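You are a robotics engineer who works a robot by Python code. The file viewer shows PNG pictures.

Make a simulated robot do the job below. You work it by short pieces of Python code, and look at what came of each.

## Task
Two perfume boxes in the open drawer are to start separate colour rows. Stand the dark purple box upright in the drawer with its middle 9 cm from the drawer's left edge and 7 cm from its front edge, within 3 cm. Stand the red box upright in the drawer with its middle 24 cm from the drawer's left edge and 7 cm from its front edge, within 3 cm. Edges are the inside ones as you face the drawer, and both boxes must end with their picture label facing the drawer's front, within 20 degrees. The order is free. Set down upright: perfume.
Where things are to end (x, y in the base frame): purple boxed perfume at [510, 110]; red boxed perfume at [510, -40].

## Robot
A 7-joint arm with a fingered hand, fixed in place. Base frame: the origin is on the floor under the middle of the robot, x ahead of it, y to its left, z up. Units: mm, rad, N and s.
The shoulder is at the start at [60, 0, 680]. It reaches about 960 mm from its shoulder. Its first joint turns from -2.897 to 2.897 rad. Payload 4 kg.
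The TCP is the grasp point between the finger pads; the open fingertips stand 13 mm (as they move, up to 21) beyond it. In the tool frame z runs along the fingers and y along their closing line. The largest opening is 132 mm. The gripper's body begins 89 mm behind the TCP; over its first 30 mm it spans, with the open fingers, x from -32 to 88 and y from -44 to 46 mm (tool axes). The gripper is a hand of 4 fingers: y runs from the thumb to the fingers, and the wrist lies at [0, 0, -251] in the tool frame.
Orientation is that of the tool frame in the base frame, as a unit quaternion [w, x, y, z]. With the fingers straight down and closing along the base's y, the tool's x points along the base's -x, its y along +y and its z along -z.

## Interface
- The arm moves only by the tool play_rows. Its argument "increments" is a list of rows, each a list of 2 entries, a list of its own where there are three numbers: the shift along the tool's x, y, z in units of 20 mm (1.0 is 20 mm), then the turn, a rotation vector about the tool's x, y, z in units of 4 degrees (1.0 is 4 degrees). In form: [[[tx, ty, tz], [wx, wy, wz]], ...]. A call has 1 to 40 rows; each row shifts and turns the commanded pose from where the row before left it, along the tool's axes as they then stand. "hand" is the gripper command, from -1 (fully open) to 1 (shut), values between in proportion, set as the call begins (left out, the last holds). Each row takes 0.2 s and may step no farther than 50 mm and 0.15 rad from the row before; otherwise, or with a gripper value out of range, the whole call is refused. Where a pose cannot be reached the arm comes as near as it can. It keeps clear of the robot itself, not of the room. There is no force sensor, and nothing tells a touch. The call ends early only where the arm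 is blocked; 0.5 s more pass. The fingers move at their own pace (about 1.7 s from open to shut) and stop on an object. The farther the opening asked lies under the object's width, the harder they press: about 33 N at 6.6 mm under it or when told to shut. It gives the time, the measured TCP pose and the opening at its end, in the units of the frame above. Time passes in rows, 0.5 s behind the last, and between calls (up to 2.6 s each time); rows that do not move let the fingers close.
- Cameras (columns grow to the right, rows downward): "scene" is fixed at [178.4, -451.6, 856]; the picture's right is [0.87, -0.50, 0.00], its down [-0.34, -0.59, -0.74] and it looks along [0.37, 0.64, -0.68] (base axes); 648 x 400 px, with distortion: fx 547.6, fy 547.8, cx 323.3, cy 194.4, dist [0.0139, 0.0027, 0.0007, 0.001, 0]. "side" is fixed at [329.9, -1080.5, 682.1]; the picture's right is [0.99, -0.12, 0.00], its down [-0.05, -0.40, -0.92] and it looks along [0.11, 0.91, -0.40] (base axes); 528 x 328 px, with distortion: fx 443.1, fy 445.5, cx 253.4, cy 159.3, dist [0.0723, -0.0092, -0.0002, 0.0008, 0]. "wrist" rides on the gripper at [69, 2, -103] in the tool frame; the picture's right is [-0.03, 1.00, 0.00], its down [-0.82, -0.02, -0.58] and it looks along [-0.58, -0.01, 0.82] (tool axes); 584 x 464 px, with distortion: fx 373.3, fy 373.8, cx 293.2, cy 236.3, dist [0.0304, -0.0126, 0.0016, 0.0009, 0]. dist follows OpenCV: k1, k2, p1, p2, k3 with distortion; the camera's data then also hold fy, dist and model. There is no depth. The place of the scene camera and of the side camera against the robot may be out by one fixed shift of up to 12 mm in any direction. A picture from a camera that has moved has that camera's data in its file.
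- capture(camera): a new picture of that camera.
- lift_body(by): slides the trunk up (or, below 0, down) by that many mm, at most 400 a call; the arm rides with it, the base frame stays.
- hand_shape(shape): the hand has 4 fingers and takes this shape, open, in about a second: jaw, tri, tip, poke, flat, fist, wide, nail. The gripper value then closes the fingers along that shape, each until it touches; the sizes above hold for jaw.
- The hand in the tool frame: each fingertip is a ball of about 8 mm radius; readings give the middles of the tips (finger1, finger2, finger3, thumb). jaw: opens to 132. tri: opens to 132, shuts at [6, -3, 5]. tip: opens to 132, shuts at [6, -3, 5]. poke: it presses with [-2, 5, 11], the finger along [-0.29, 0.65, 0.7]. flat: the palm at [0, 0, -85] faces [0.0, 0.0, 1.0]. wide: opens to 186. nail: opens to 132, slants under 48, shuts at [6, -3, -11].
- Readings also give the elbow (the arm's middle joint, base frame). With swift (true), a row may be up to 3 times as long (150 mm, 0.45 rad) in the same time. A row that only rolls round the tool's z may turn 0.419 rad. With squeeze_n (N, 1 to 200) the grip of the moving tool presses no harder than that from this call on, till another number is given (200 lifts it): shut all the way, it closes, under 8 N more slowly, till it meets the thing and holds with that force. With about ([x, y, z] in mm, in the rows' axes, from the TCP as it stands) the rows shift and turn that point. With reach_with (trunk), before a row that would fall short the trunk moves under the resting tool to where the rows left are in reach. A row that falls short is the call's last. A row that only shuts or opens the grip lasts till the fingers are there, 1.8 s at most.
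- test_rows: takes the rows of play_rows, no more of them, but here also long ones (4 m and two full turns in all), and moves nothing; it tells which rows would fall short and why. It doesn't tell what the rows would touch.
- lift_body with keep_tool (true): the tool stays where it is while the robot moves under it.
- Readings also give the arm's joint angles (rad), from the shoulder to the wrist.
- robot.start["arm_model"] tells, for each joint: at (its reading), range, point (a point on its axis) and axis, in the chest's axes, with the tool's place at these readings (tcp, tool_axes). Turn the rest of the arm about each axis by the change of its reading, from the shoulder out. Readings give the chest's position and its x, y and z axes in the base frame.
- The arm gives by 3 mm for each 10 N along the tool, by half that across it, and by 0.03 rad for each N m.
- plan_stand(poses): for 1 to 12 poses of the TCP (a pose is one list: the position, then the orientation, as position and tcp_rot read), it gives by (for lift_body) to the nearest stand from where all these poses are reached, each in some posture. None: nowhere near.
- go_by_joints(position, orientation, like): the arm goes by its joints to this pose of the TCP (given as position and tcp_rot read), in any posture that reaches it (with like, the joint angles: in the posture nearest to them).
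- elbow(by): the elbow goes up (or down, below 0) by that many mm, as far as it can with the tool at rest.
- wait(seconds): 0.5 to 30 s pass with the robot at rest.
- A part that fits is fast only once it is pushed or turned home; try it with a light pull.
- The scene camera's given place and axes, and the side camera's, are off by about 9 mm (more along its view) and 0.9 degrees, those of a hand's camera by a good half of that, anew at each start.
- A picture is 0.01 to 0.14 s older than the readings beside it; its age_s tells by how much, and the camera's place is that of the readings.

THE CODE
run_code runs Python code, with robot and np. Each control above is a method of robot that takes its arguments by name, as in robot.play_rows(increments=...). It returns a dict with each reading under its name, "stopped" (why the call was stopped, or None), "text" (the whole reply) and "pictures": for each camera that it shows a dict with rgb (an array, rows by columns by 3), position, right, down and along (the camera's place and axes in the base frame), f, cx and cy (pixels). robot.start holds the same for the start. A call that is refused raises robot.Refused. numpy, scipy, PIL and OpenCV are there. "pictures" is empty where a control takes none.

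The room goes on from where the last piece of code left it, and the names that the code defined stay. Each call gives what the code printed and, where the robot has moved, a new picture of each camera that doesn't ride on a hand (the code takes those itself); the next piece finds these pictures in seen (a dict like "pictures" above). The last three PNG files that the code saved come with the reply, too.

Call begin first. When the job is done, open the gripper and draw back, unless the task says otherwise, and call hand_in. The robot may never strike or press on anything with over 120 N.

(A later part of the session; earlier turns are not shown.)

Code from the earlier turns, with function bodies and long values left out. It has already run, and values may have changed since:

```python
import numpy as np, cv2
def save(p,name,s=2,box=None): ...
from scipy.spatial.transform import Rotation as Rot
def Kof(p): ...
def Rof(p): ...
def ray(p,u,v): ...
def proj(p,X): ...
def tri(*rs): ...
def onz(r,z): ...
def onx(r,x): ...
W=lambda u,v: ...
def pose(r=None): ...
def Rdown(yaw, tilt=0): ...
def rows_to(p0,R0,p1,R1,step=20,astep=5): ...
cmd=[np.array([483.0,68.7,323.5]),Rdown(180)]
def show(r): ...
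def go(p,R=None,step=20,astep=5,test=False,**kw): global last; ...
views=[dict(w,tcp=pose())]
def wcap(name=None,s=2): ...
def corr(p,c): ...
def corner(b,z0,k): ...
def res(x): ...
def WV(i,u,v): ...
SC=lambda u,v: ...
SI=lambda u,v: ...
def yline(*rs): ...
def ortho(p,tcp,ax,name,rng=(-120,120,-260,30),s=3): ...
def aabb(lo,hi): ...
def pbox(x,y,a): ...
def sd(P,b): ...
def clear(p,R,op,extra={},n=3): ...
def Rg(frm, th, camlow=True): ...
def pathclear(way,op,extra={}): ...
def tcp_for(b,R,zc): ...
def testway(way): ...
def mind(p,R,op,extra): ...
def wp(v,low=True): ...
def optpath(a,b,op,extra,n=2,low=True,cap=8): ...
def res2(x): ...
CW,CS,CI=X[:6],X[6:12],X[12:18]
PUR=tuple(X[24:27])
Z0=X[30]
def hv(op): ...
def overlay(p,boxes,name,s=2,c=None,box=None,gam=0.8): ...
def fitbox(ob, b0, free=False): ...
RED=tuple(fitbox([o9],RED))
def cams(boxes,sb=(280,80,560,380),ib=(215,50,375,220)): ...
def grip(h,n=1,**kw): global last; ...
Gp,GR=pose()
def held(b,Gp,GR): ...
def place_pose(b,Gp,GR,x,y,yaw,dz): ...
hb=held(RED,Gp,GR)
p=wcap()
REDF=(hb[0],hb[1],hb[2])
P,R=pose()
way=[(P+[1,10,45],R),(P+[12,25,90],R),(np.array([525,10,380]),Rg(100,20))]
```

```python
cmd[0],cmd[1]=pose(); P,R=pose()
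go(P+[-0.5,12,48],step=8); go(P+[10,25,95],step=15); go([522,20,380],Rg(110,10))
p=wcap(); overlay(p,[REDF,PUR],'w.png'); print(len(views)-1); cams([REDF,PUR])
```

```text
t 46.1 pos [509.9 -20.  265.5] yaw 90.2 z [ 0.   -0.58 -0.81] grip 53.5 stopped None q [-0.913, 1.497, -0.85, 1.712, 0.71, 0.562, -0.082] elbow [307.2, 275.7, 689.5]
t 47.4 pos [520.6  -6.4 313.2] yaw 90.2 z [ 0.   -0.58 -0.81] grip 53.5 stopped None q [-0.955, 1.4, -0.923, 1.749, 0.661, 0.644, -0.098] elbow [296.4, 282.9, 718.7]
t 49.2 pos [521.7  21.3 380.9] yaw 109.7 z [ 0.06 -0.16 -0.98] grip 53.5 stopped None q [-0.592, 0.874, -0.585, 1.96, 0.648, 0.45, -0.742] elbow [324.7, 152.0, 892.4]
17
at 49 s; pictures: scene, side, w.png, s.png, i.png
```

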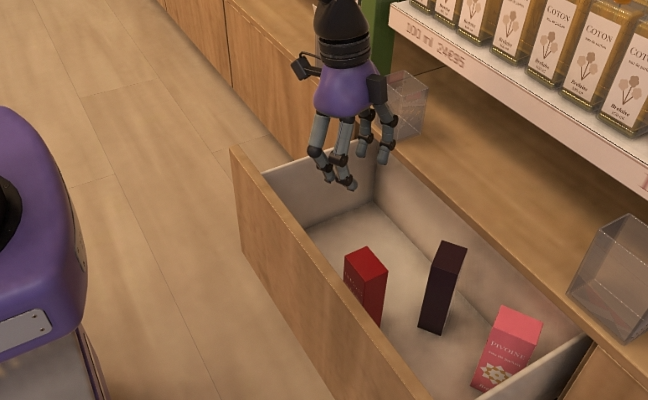

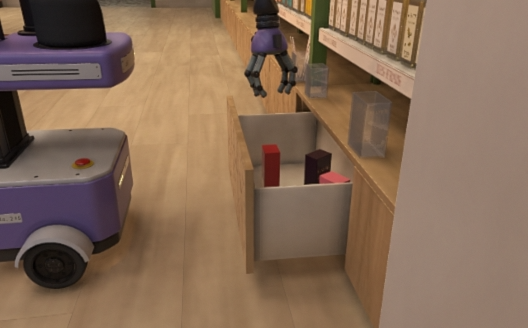

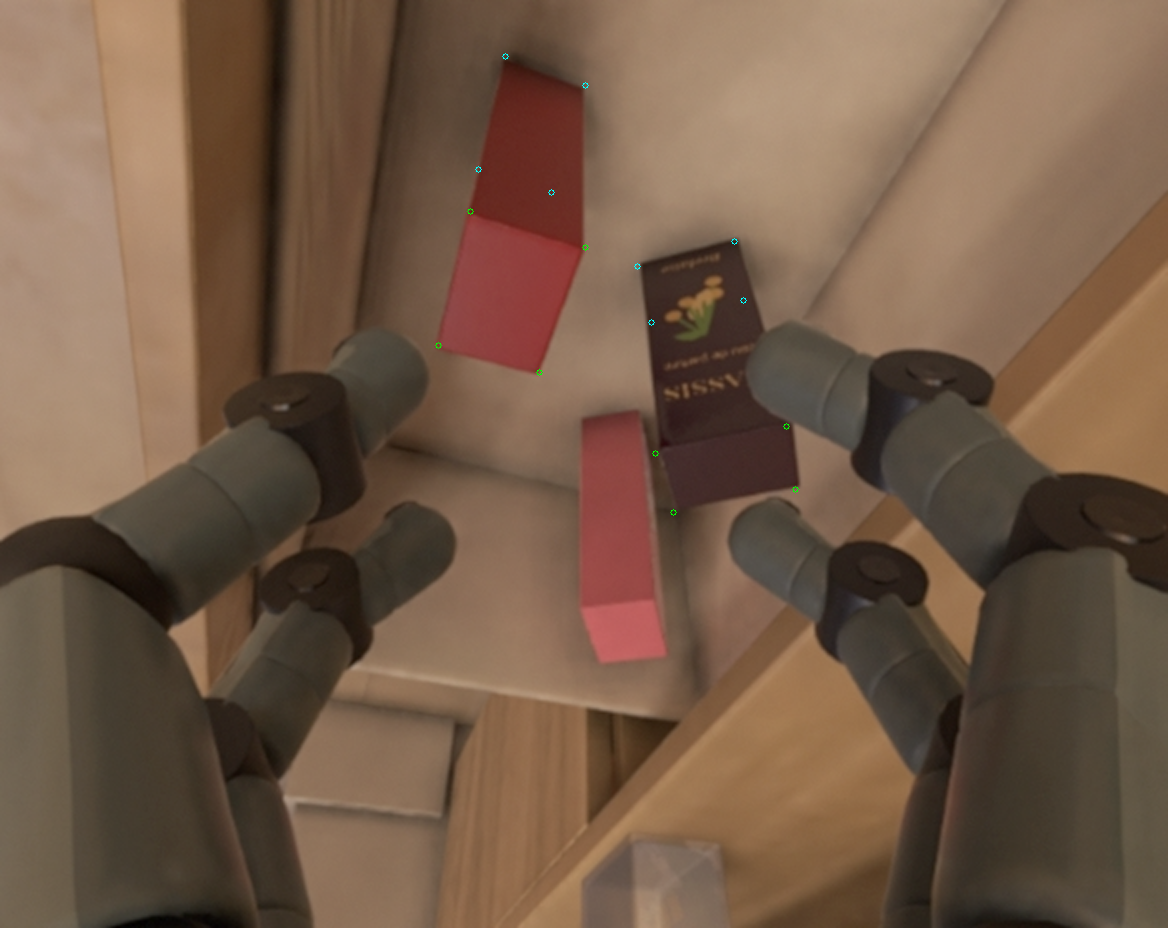

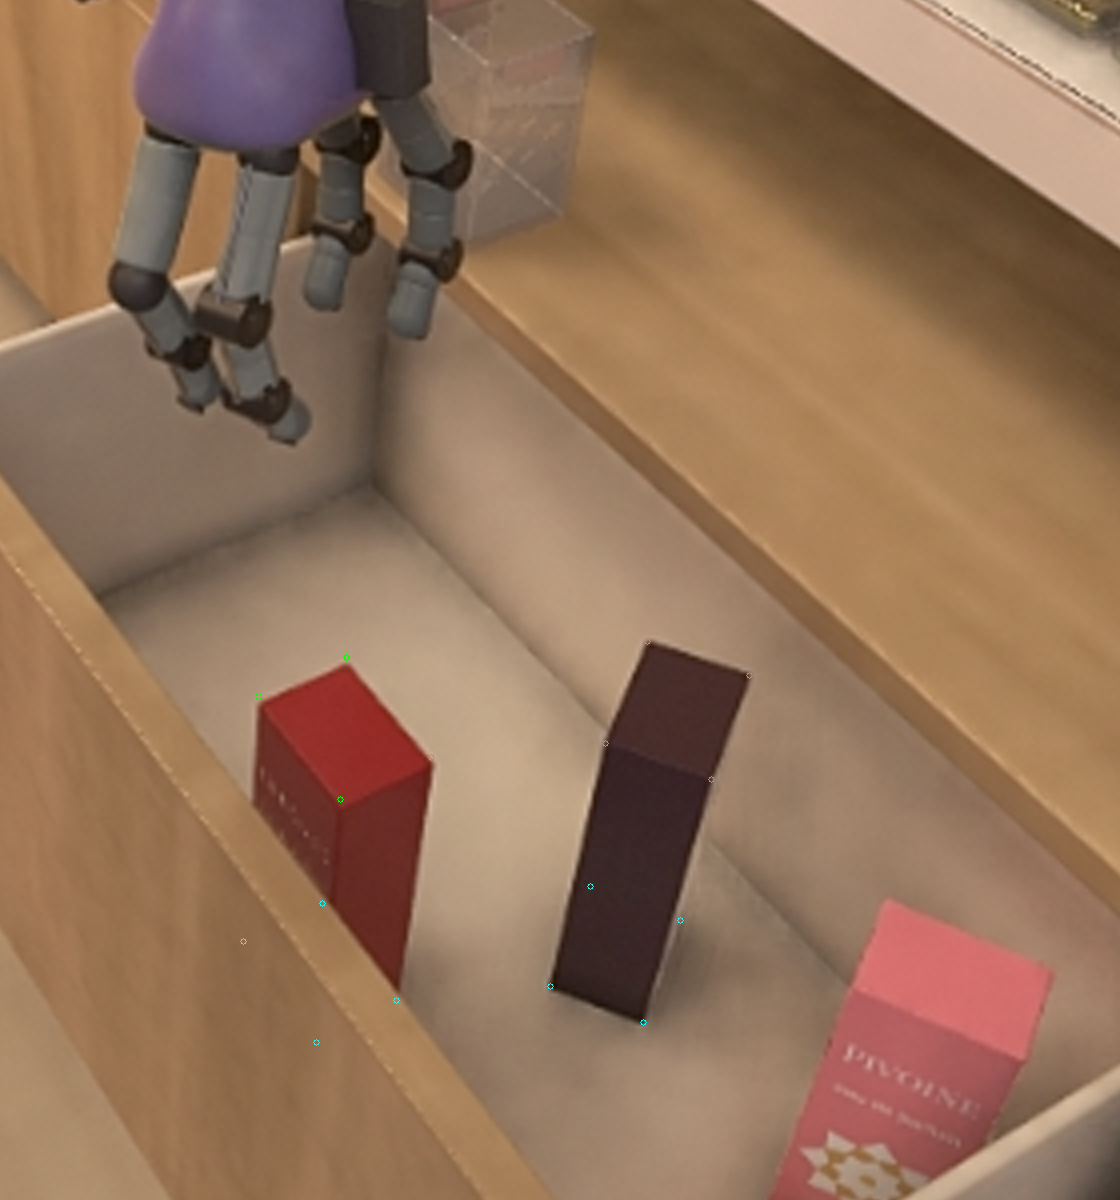

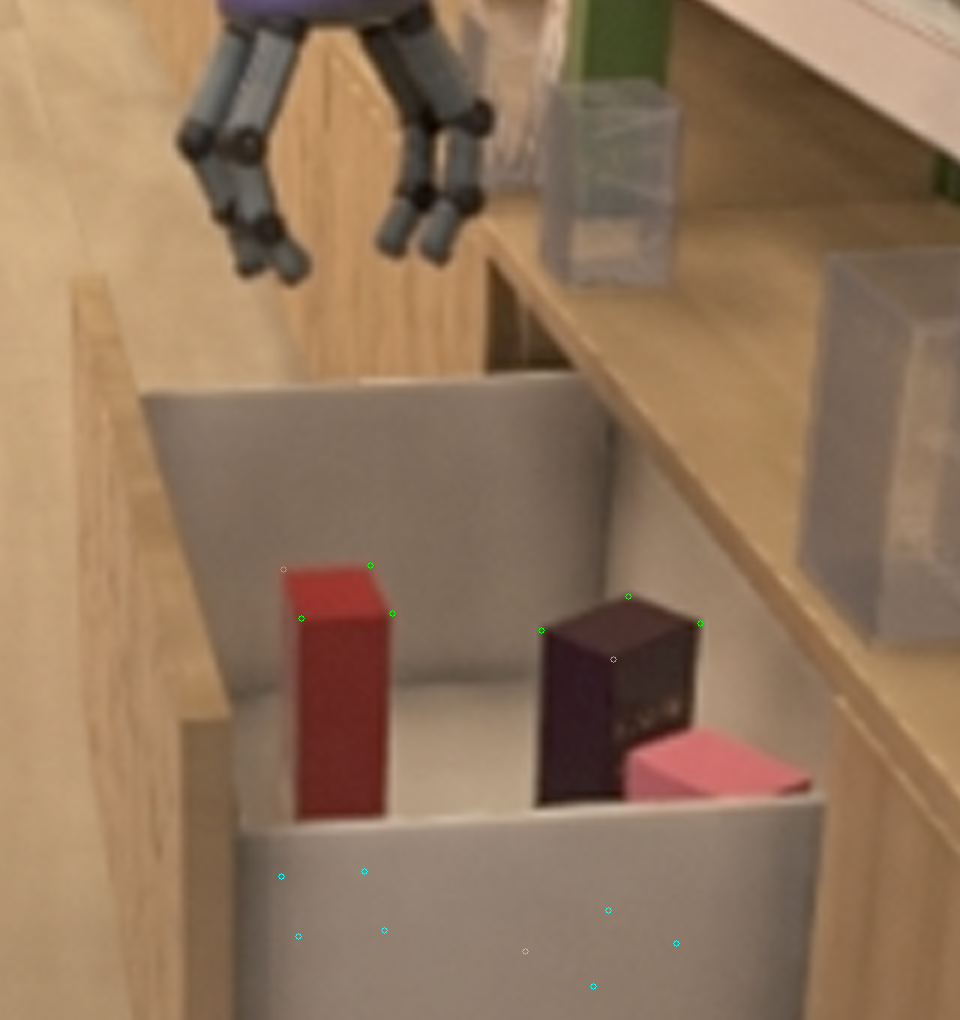

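```python
o17=(corr(views[17],CW),2,(0,0),{'LF-':(504,60),'LB-':(584,89),'TF-':(469,214),'TB-':(584,249),'TB+':(538,374),'TF+':(438,347)})
REDF=tuple(fitbox([o17],REDF))
o17p=(corr(views[17],CW),2,(0,0),{'LF+':(641,264),'LF-':(737,239),'TF+':(660,448),'TB-':(799,486),'TB+':(678,508)})
fitbox([o17p],PUR)
PUR=(623,-85,124.7); fr=PUR[2]+90; u=np.array([np.cos(np.radians(fr)),np.sin(np.radians(fr)),0])
exr={'red':pbox(*REDF)}
for low,th in((True,35),(True,37),(True,39),(False,42),(False,45)):
    R=Rg(fr,th,low); gp=tcp_for(np.array(PUR[:2])+2*u[:2],R,218)
    R3=Rg(270,th,low); pl=tcp_for((513,110-2),R3,218)
    print(low,th,clear(gp,R,60,exr,4),clear(gp+[0,0,8],R,36,exr,2),clear(pl,R3,52,exr))
TH=37; R1=Rg(fr,TH); g=tcp_for(np.array(PUR[:2])+2*u[:2],R1,218)
ex={'red':pbox(*REDF),'pur':pbox(*PUR)}
V=optpath([530,-110,370,fr,20],[*g,fr,TH],62,ex,n=3,cap=6)
print(np.array(V)); pathclear([tuple(cmd)]+[wp(v) for v in V],62,ex)
```

```text
fit [510.65 -33.4  180.14] rms px 0.31
fit [623.71 -83.1  124.46] rms px 0.43
True 35 [(12, 'counter', 'palm'), (13, 'red', 'finger'), (21, 'pink', 'finger'), (24, 'back', 'finger')] [(8, 'counter', 'finger'), (21, 'red', 'finger')] [(7, 'frontin', 'finger'), (17, 'front', 'finger'), (17, 'red', 'cam')]
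True 37 [(12, 'red', 'finger'), (15, 'counter', 'palm'), (21, 'pink', 'finger'), (24, 'back', 'finger')] [(10, 'counter', 'finger'), (19, 'red', 'finger')] [(7, 'frontin', 'finger'), (12, 'red', 'cam'), (17, 'front', 'finger')]
True 39 [(11, 'red', 'finger'), (18, 'counter', 'finger'), (20, 'pink', 'finger'), (25, 'back', 'finger')] [(13, 'counter', 'finger'), (18, 'red', 'finger')] [(7, 'frontin', 'finger'), (7, 'red', 'cam'), (17, 'front', 'finger')]
False 42 [(10, 'red', 'finger'), (15, 'counter', 'cam'), (20, 'pink', 'finger'), (26, 'back', 'finger')] [(17, 'counter', 'finger'), (17, 'red', 'finger')] [(7, 'frontin', 'finger'), (17, 'front', 'finger'), (24, 'red', 'bbox')]
False 45 [(9, 'red', 'finger'), (19, 'counter', 'cam'), (20, 'pink', 'finger'), (27, 'back', 'finger')] [(16, 'red', 'finger'), (20, 'counter', 'finger')] [(7, 'frontin', 'finger'), (17, 'front', 'finger'), (18, 'red', 'bbox')]
[[ 530.   -110.    370.    214.7    20.  ]
 [ 531.1  -106.5   339.4   195.     14.2 ]
 [ 534.2  -108.6   321.7   180.6    17.6 ]
 [ 545.   -120.3   323.    165.     19.1 ]
 [ 618.63  -88.02  222.39  214.7    37.  ]]
[ 530. -110.  370.] [(52, 'clear', 'finger', 0.0), (58, 'counter', 'finger', 1.0), (64, 'front', 'finger', 0.07), (97, 'frontin', 'finger', 1.0)]
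[ 531. -106.  339.] [(55, 'counter', 'finger', 0.36), (62, 'front', 'finger', 0.57), (79, 'red', 'finger', 1.0), (80, 'frontin', 'finger', 1.0)]
[ 534. -109.  322.] [(58, 'counter', 'finger', 0.0), (60, 'red', 'finger', 1.0), (62, 'front', 'finger', 0.0), (79, 'frontin', 'finger', 0.14)]
[ 545. -120.  323.] [(44, 'counter', 'finger', 1.0), (60, 'red', 'finger', 0.0), (68, 'front', 'finger', 0.79), (73, 'pur', 'finger', 0.93)]
[619. -88. 222.] [(8, 'pur', 'finger', 0.86), (12, 'red', 'finger', 0.93), (14, 'counter', 'finger', 0.79), (18, 'front', 'cam', 0.64)]
at 49 s; pictures: none, as the robot has not moved
```

```python
PUR=(623.2,-84.3,124.6); fr=PUR[2]+90; ex={'red':pbox(*REDF),'pur':pbox(*PUR)}
TH=36; R1=Rg(fr,TH); g=tcp_for(np.array(PUR[:2])+2*u[:2],R1,218)
c=np.array([PUR[0],PUR[1],0])
V=[[530,-100,380,fr,15],[*(c+80*u+[0,0,295]),fr,15],[*(c+60*u+[0,0,258]),fr,20],[*(c+32*u+[0,0,236]),fr,29],[*g,fr,TH]]
print(np.array(V))
pathclear([tuple(cmd)]+[wp(v) for v in V],62,ex)
R3=Rg(270,TH); pl=tcp_for((514,108),R3,218)
V2=[V[-1],[*(g+[0,0,6]),fr,TH],[590,-112,g[2]+15,228,TH],[545,-130,g[2]+25,258,TH],[530,-130,g[2]+185,270,TH],[530,pl[1],g[2]+185,270,TH],[522,pl[1],g[2]+60,270,TH],[*(pl+[0,0,12]),270,TH],[*pl,270,TH]]
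pathclear([wp(v) for v in V2],36,exr)
rows=[];way=[tuple(cmd)]+[wp(v) for v in V+V2[1:]]
for (p0,R0),(p1,R1_) in zip(way[:-1],way[1:]): rows+=rows_to(np.array(p0,float),R0,p1,R1_,80,20)
print(len(rows),robot.test_rows(increments=rows)['text'])
```

```text
[[ 530.   -100.    380.    214.6    15.  ]
 [ 557.43 -129.84  295.    214.6    15.  ]
 [ 573.87 -118.46  258.    214.6    20.  ]
 [ 596.89 -102.52  236.    214.6    29.  ]
 [ 618.89  -87.27  222.45  214.6    36.  ]]
[ 530. -100.  380.] [(52, 'clear', 'finger', 0.0), (63, 'counter', 'finger', 0.0), (65, 'front', 'finger', 0.0), (99, 'shelf', 'finger', 0.0)]
[ 557. -130.  295.] [(17, 'counter', 'finger', 1.0), (51, 'pink', 'finger', 1.0), (52, 'red', 'finger', 1.0), (56, 'pur', 'finger', 1.0)]
[ 574. -118.  258.] [(10, 'counter', 'finger', 0.79), (20, 'pur', 'finger', 1.0), (22, 'red', 'finger', 1.0), (27, 'pink', 'finger', 1.0)]
[ 597. -103.  236.] [(9, 'red', 'finger', 1.0), (11, 'counter', 'finger', 0.0), (11, 'pur', 'finger', 0.71), (22, 'pink', 'finger', 1.0)]
[619. -87. 222.] [(9, 'red', 'finger', 0.0), (11, 'pur', 'finger', 0.0), (13, 'counter', 'finger', 0.0), (20, 'pink', 'finger', 0.79)]
[619. -87. 228.] [(10, 'counter', 'finger', 0.93), (18, 'red', 'finger', 0.0), (28, 'pink', 'finger', 0.0), (30, 'back', 'finger', 0.0)]
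[ 590. -112.  237.] [(10, 'counter', 'finger', 0.0), (18, 'red', 'finger', 0.07), (19, 'pink', 'finger', 0.93), (30, 'back', 'finger', 0.0)]
[ 545. -130.  247.] [(13, 'right', 'cam', 0.93), (17, 'counter', 'finger', 0.0), (19, 'pink', 'finger', 0.0), (26, 'red', 'finger', 0.21)]
[ 530. -130.  407.] [(13, 'right', 'cam', 0.0), (25, 'counter', 'finger', 0.14), (27, 'pink', 'finger', 0.0), (36, 'frontin', 'finger', 0.0)]
[530. 105. 407.] [(40, 'clear', 'finger', 1.0), (66, 'clear2', 'palm', 0.0), (76, 'counter', 'finger', 0.0), (89, 'shelf', 'finger', 0.0)]
[522. 105. 282.] [(30, 'front', 'finger', 0.93), (31, 'frontin', 'finger', 1.0), (39, 'clear', 'finger', 0.14), (41, 'counter', 'finger', 0.71)]
[514. 105. 234.] [(12, 'frontin', 'finger', 0.93), (22, 'front', 'finger', 0.93), (26, 'red', 'cam', 1.0), (43, 'counter', 'finger', 0.0)]
[514. 105. 222.] [(12, 'frontin', 'finger', 0.0), (14, 'red', 'cam', 1.0), (22, 'front', 'finger', 0.0), (61, 'counter', 'finger', 0.0)]
25 every row is in reach
fingertips at the last pose, as now bent (base frame): [[478.0, 93.0, 207.0], [478.0, 123.0, 228.0], [546.0, 122.0, 228.0], [547.0, 93.0, 207.0]]
at 49 s; pictures: scene, side
```

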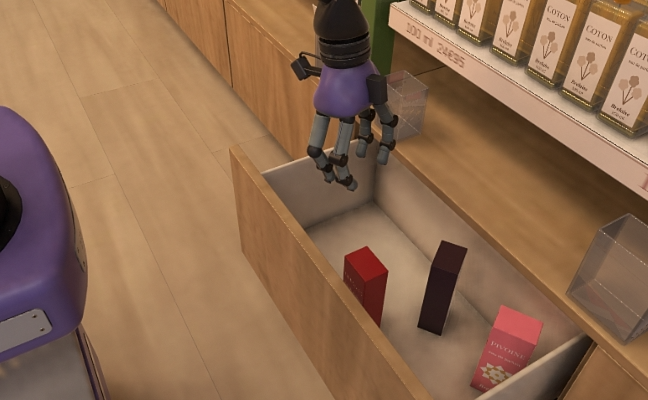

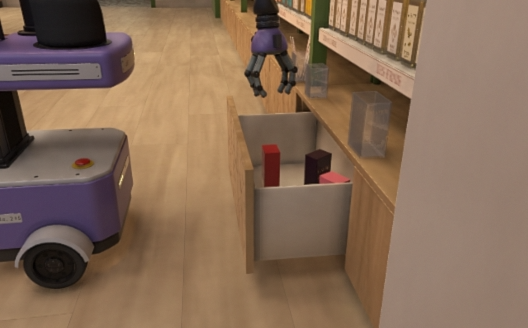

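```python
V=[[530,-100,380,fr,15],[*(c+88*u+[0,0,295]),fr,15],[*(c+66*u+[0,0,258]),fr,21],[*(c+32*u+[0,0,236]),fr,29],[*g,fr,TH]]
pathclear([tuple(cmd)]+[wp(v) for v in V],62,ex)
go(*wp(V[0]),hand=hv(62),astep=6); go(*wp(V[1]),step=15)
p=wcap(); overlay(p,[REDF,PUR],'w.png'); print(len(views)-1)
```

```text
[ 530. -100.  380.] [(52, 'clear', 'finger', 0.0), (63, 'counter', 'finger', 0.0), (65, 'front', 'finger', 0.0), (99, 'shelf', 'finger', 0.0)]
[ 551. -134.  295.] [(24, 'counter', 'finger', 1.0), (52, 'pink', 'finger', 1.0), (53, 'red', 'finger', 1.0), (54, 'front', 'finger', 1.0)]
[ 569. -122.  258.] [(15, 'counter', 'finger', 0.93), (24, 'pur', 'finger', 1.0), (25, 'red', 'finger', 1.0), (27, 'pink', 'finger', 1.0)]
[ 597. -103.  236.] [(9, 'red', 'finger', 1.0), (11, 'pur', 'finger', 0.71), (13, 'counter', 'finger', 0.43), (22, 'pink', 'finger', 1.0)]
[619. -87. 222.] [(9, 'red', 'finger', 0.0), (11, 'pur', 'finger', 0.0), (13, 'counter', 'finger', 0.0), (20, 'pink', 'finger', 0.79)]
t 53.2 pos [527.8 -99.7 381. ] yaw 214.4 z [ 0.21  0.14 -0.97] grip 62.0 stopped None q [0.6, 0.806, 0.356, 2.011, -0.208, 0.211, -2.339] elbow [305.4, -152.4, 910.4]
t 55.0 pos [ 548.6 -135.4  294.6] yaw 214.3 z [ 0.21  0.14 -0.97] grip 62.0 stopped None q [0.62, 1.047, 0.316, 1.826, -0.278, 0.169, -2.372] elbow [342.5, -188.9, 833.1]
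18
at 55 s; pictures: scene, side, w.png
```

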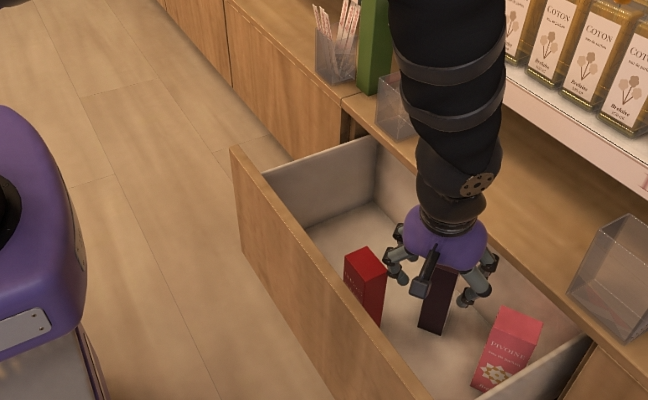

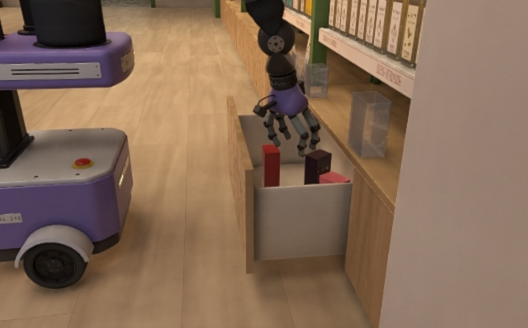

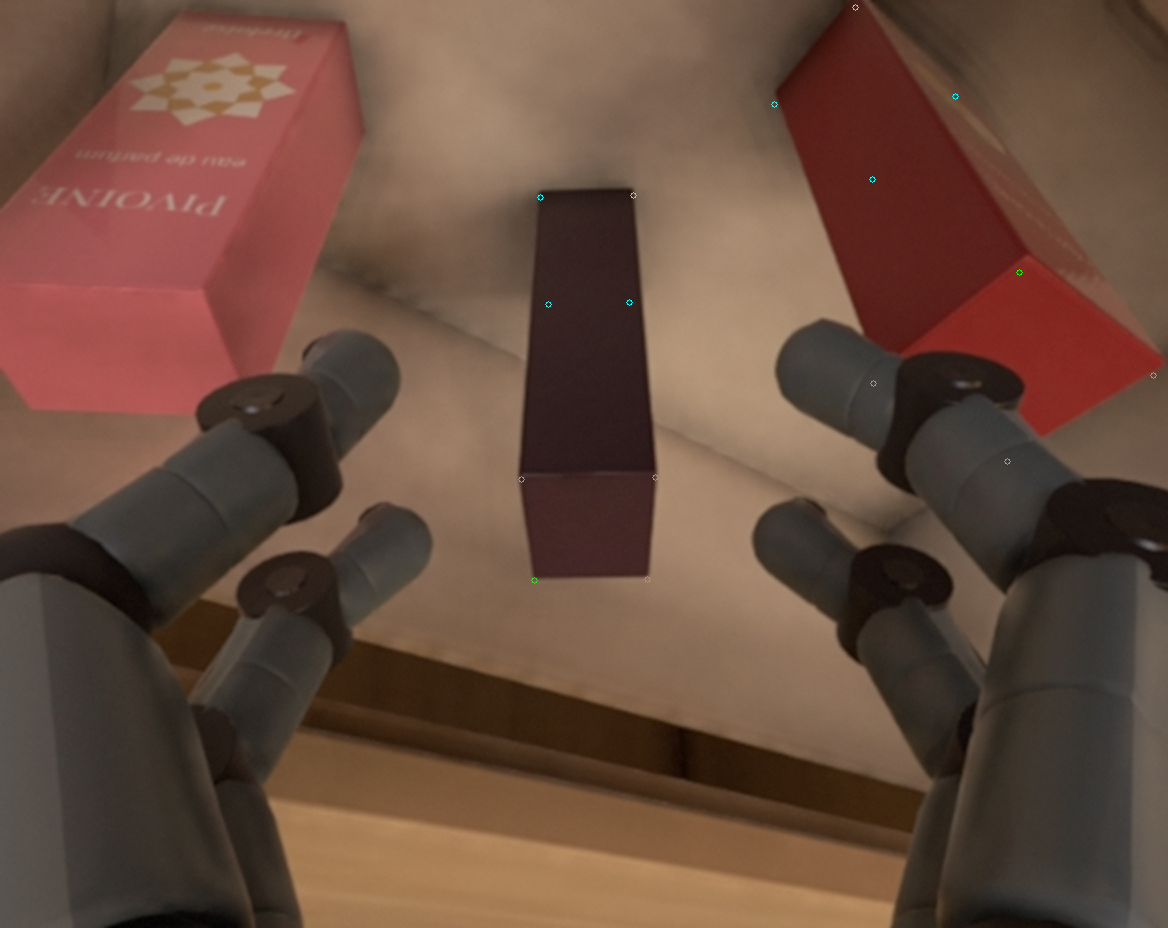

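```python
fitbox([(corr(views[18],CW),2,(0,0),{'LB+':(539,190),'LF+':(632,188),'TB+':(520,473),'TF+':(656,471),'TF-':(649,575),'TB-':(534,577)})],PUR)
fitbox([(corr(views[18],CW),2,(0,0),{'LB+':(776,92),'TF+':(1028,255),'TF-':(1166,360)})],REDF)
print(cmd[0])
go(*wp(V[2]),step=10,astep=2)
p=wcap(); overlay(p,[REDF,PUR],'w.png'); print(len(views)-1, cmd[0]); cams([REDF,PUR])
```

```text
fit [620.86 -85.8  124.83] rms px 0.32
fit [506.76 -35.66 180.64] rms px 0.29
[ 550.85 -134.4   295.  ]
t 56.6 pos [ 567.  -121.2  258.1] yaw 214.3 z [ 0.29  0.2  -0.94] grip 62.0 stopped None q [0.674, 1.176, 0.377, 1.777, -0.316, 0.059, -2.407] elbow [347.7, -210.9, 790.1]
19 [ 568.94 -121.87  258.  ]
at 57 s; pictures: scene, side, w.png, s.png, i.png
```

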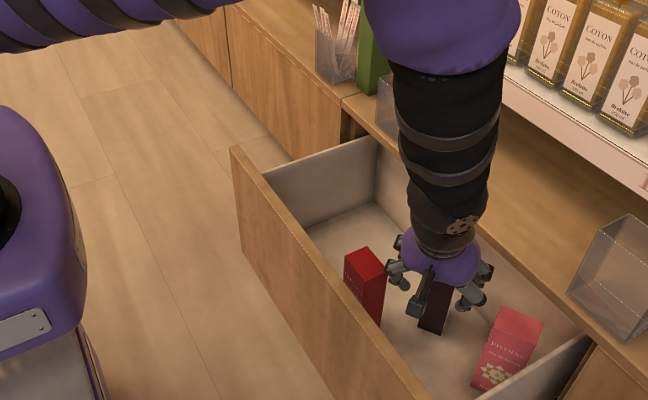

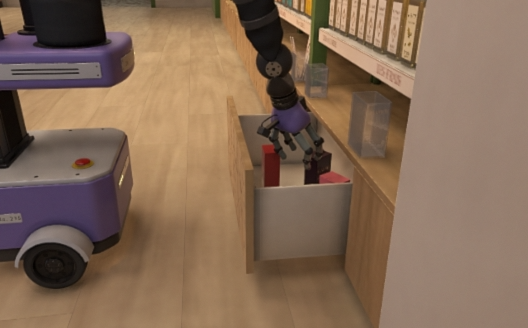

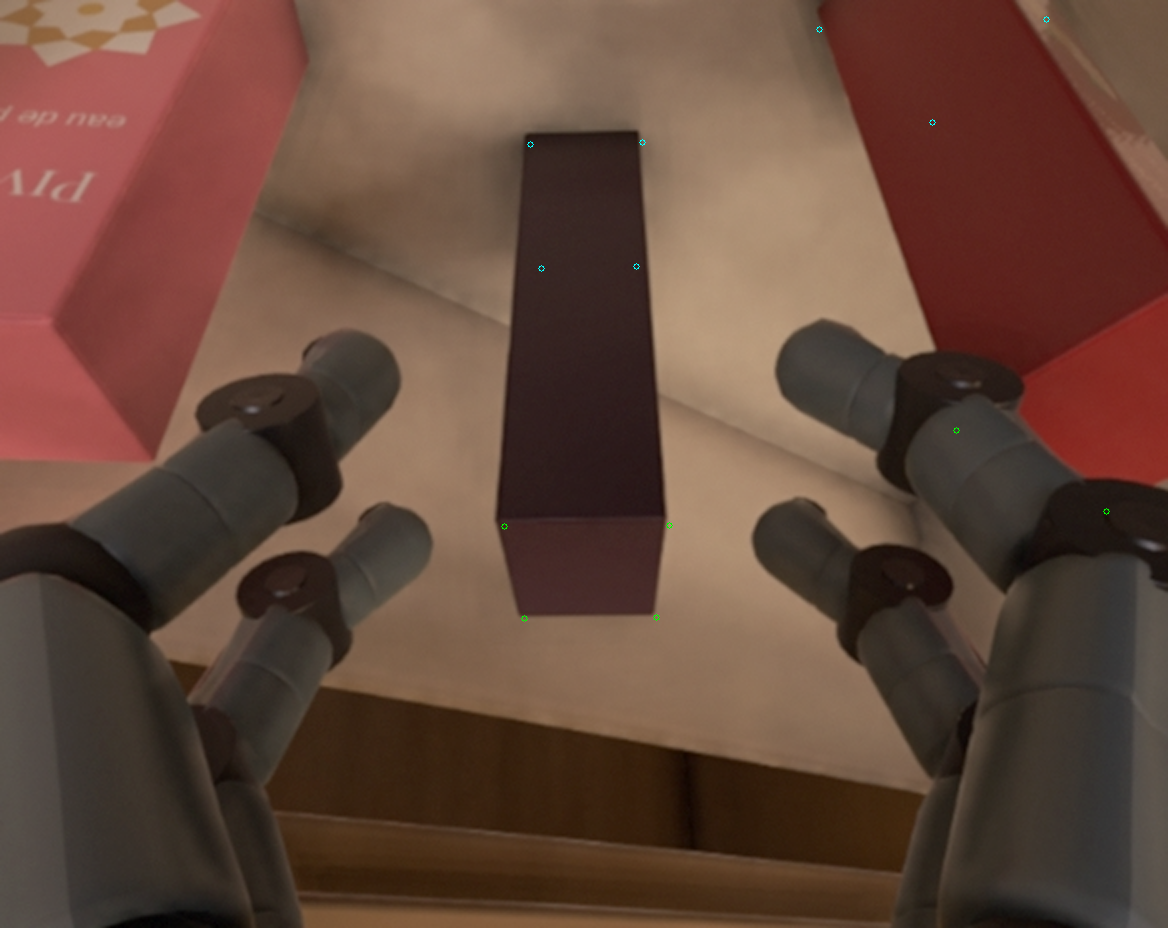

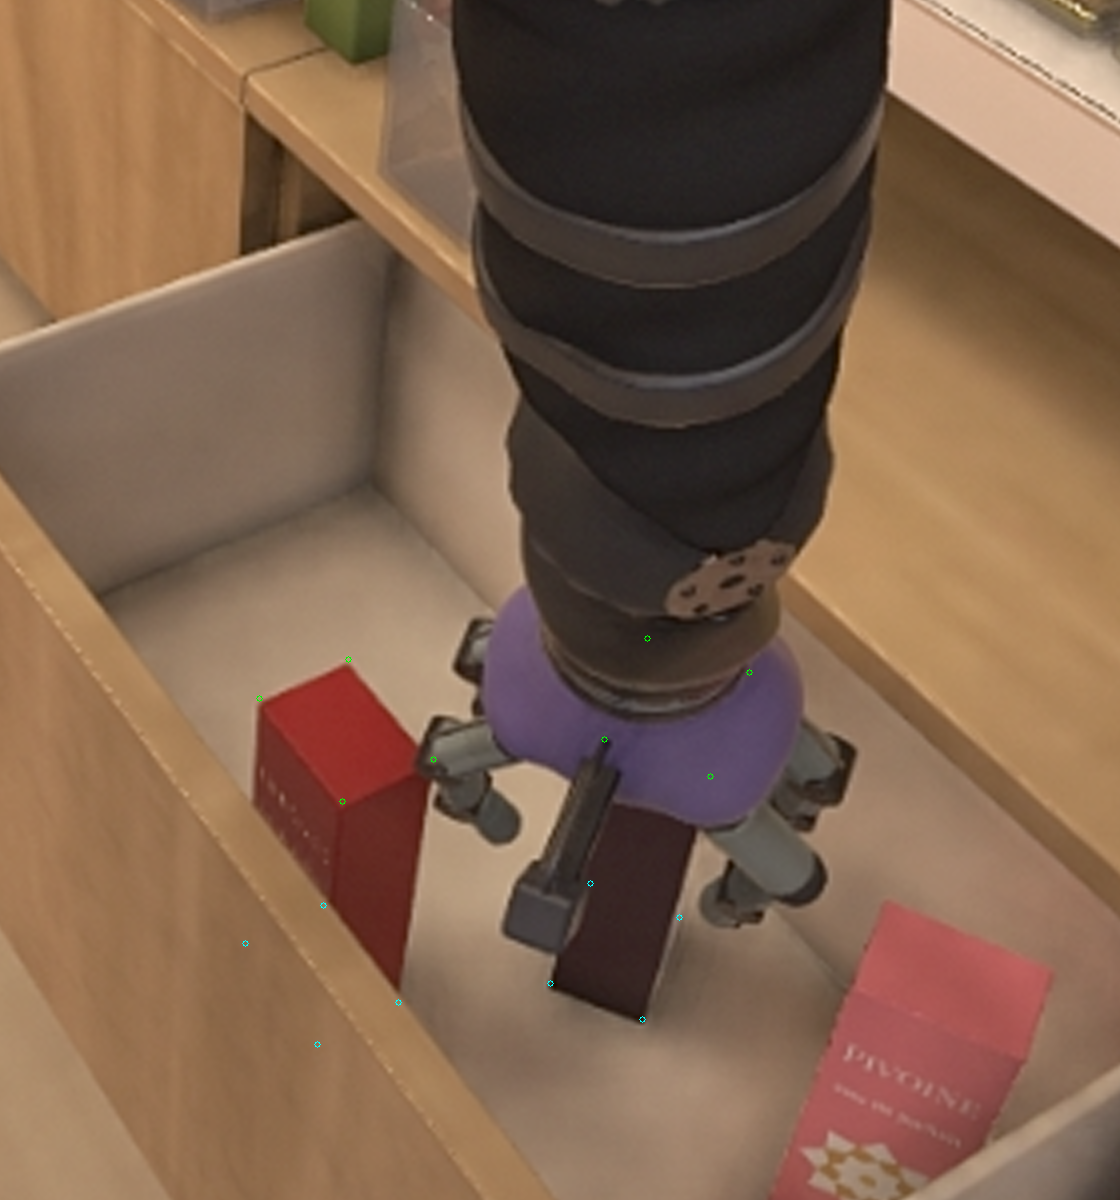

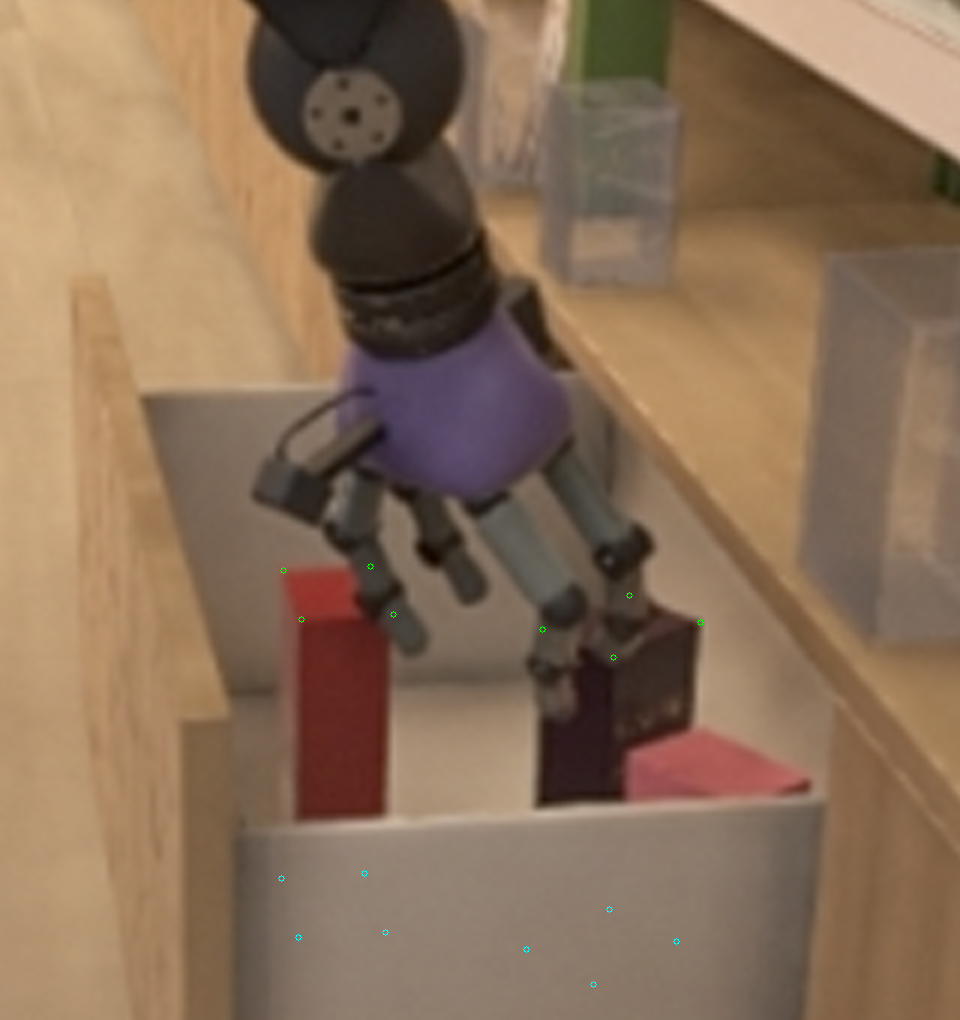

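```python
Pm=fitbox([(corr(views[19],CW),2,(0,0),{'LB+':(526,134),'LF+':(638,131),'TB+':(497,519),'TF+':(665,516),'TF-':(656,613),'TB-':(520,615)})],PUR)
off=np.array([2.0,0,0])
c=np.array([Pm[0],Pm[1],0])+off
g=tcp_for(c[:2]+2*u[:2],R1,218); print(c,g)
go(c+32*u+[0,0,237],Rg(fr,29),step=8,astep=2,hand=hv(58))
p=wcap(); overlay(p,[REDF,tuple(Pm)],'w.png'); print(len(views)-1, cmd[0]); cams([REDF,PUR])
```

```text
fit [620.65 -87.1  125.28] rms px 0.4
[622.65 -87.1    0.  ] [618.35 -90.07 222.45]
t 58.1 pos [ 595.5 -104.8  236.6] yaw 214.4 z [ 0.4   0.27 -0.87] grip 58.5 stopped None q [0.766, 1.312, 0.494, 1.709, -0.379, -0.016, -2.461] elbow [334.0, -243.8, 741.7]
20 [ 596.34 -105.31  237.  ]
at 58 s; pictures: scene, side, w.png, s.png, i.png
```

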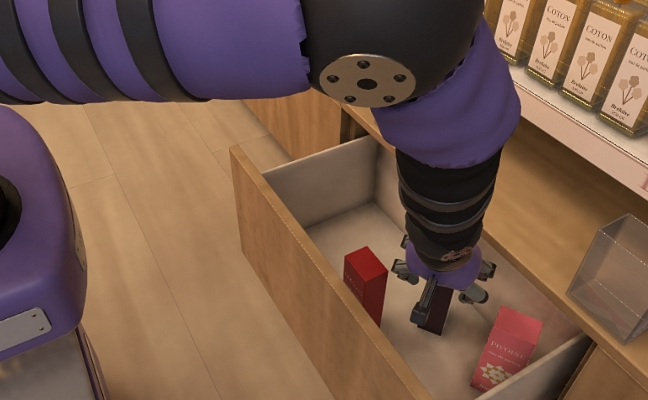

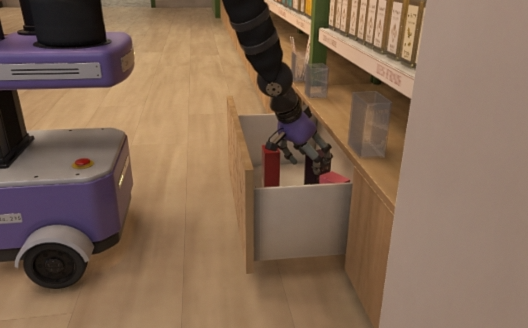

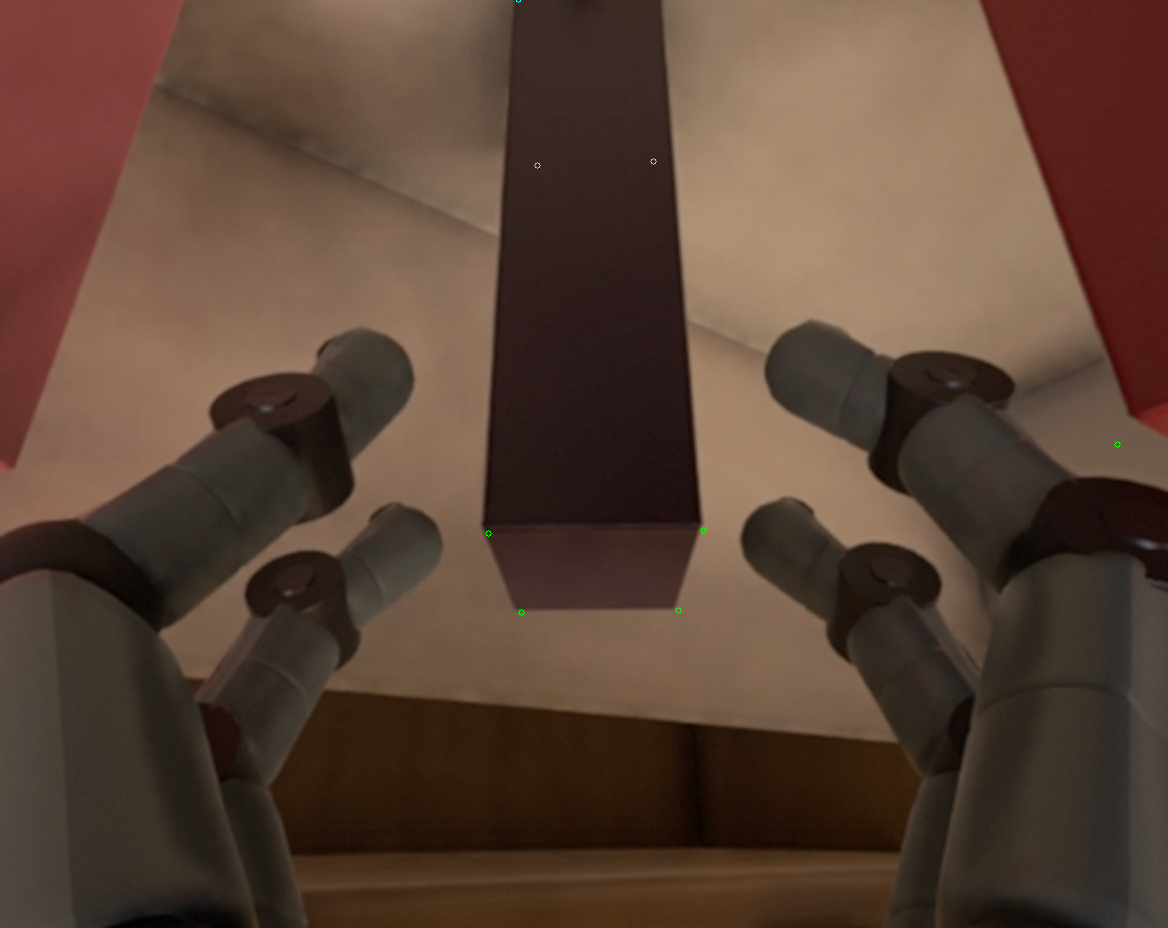

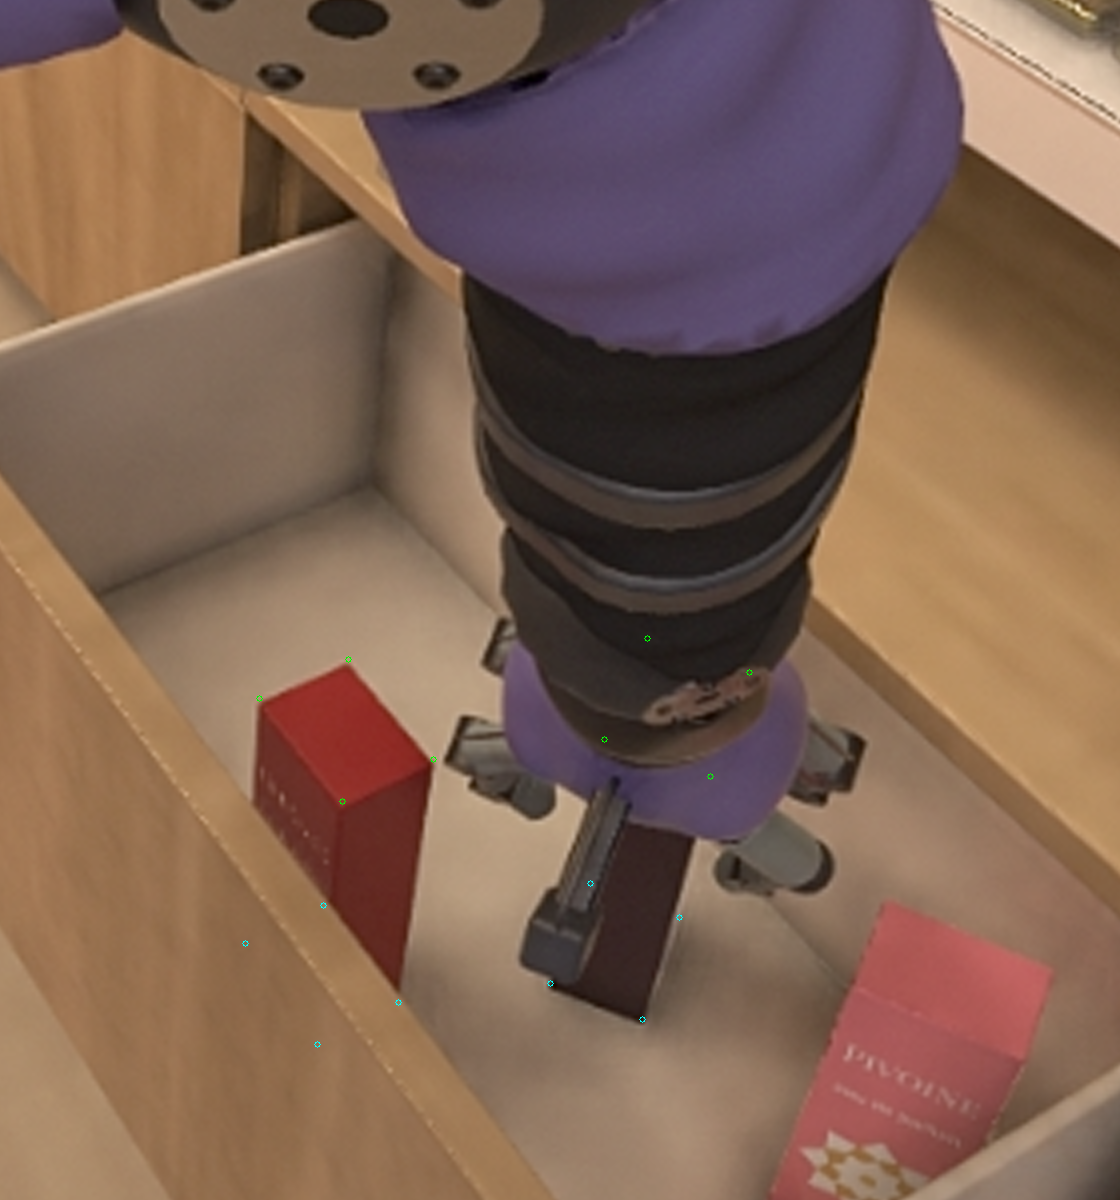

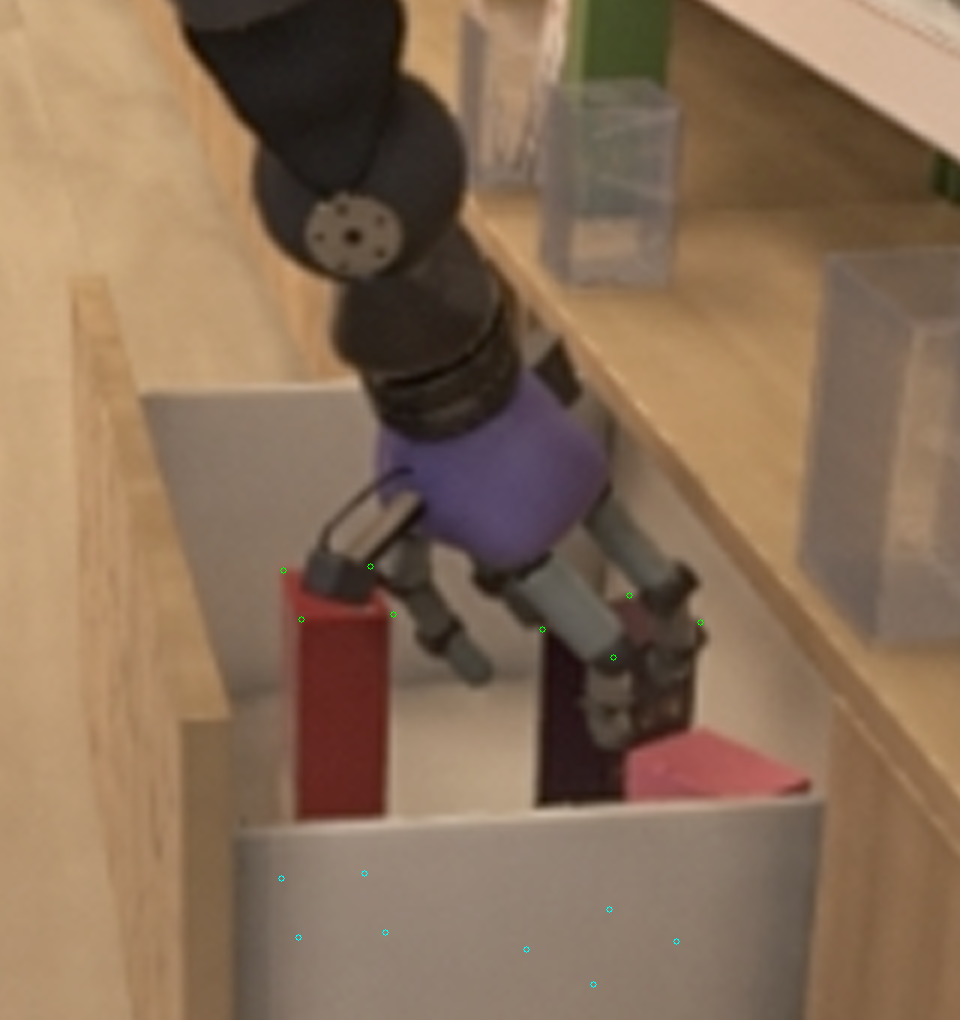

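```python
go(g,R1,step=5,astep=1.5)
p=wcap(); overlay(p,[tuple(Pm)],'w.png'); print(len(views)-1, cmd[0]); cams([REDF,PUR])
```

```text
t 59.8 pos [616.7 -90.6 222.3] yaw 214.5 z [ 0.48  0.33 -0.81] grip 58.5 stopped None q [0.833, 1.435, 0.593, 1.648, -0.449, -0.054, -2.505] elbow [324.0, -260.4, 696.4]
21 [618.35 -90.07 222.45]
at 60 s; pictures: scene, side, w.png, s.png, i.png
```

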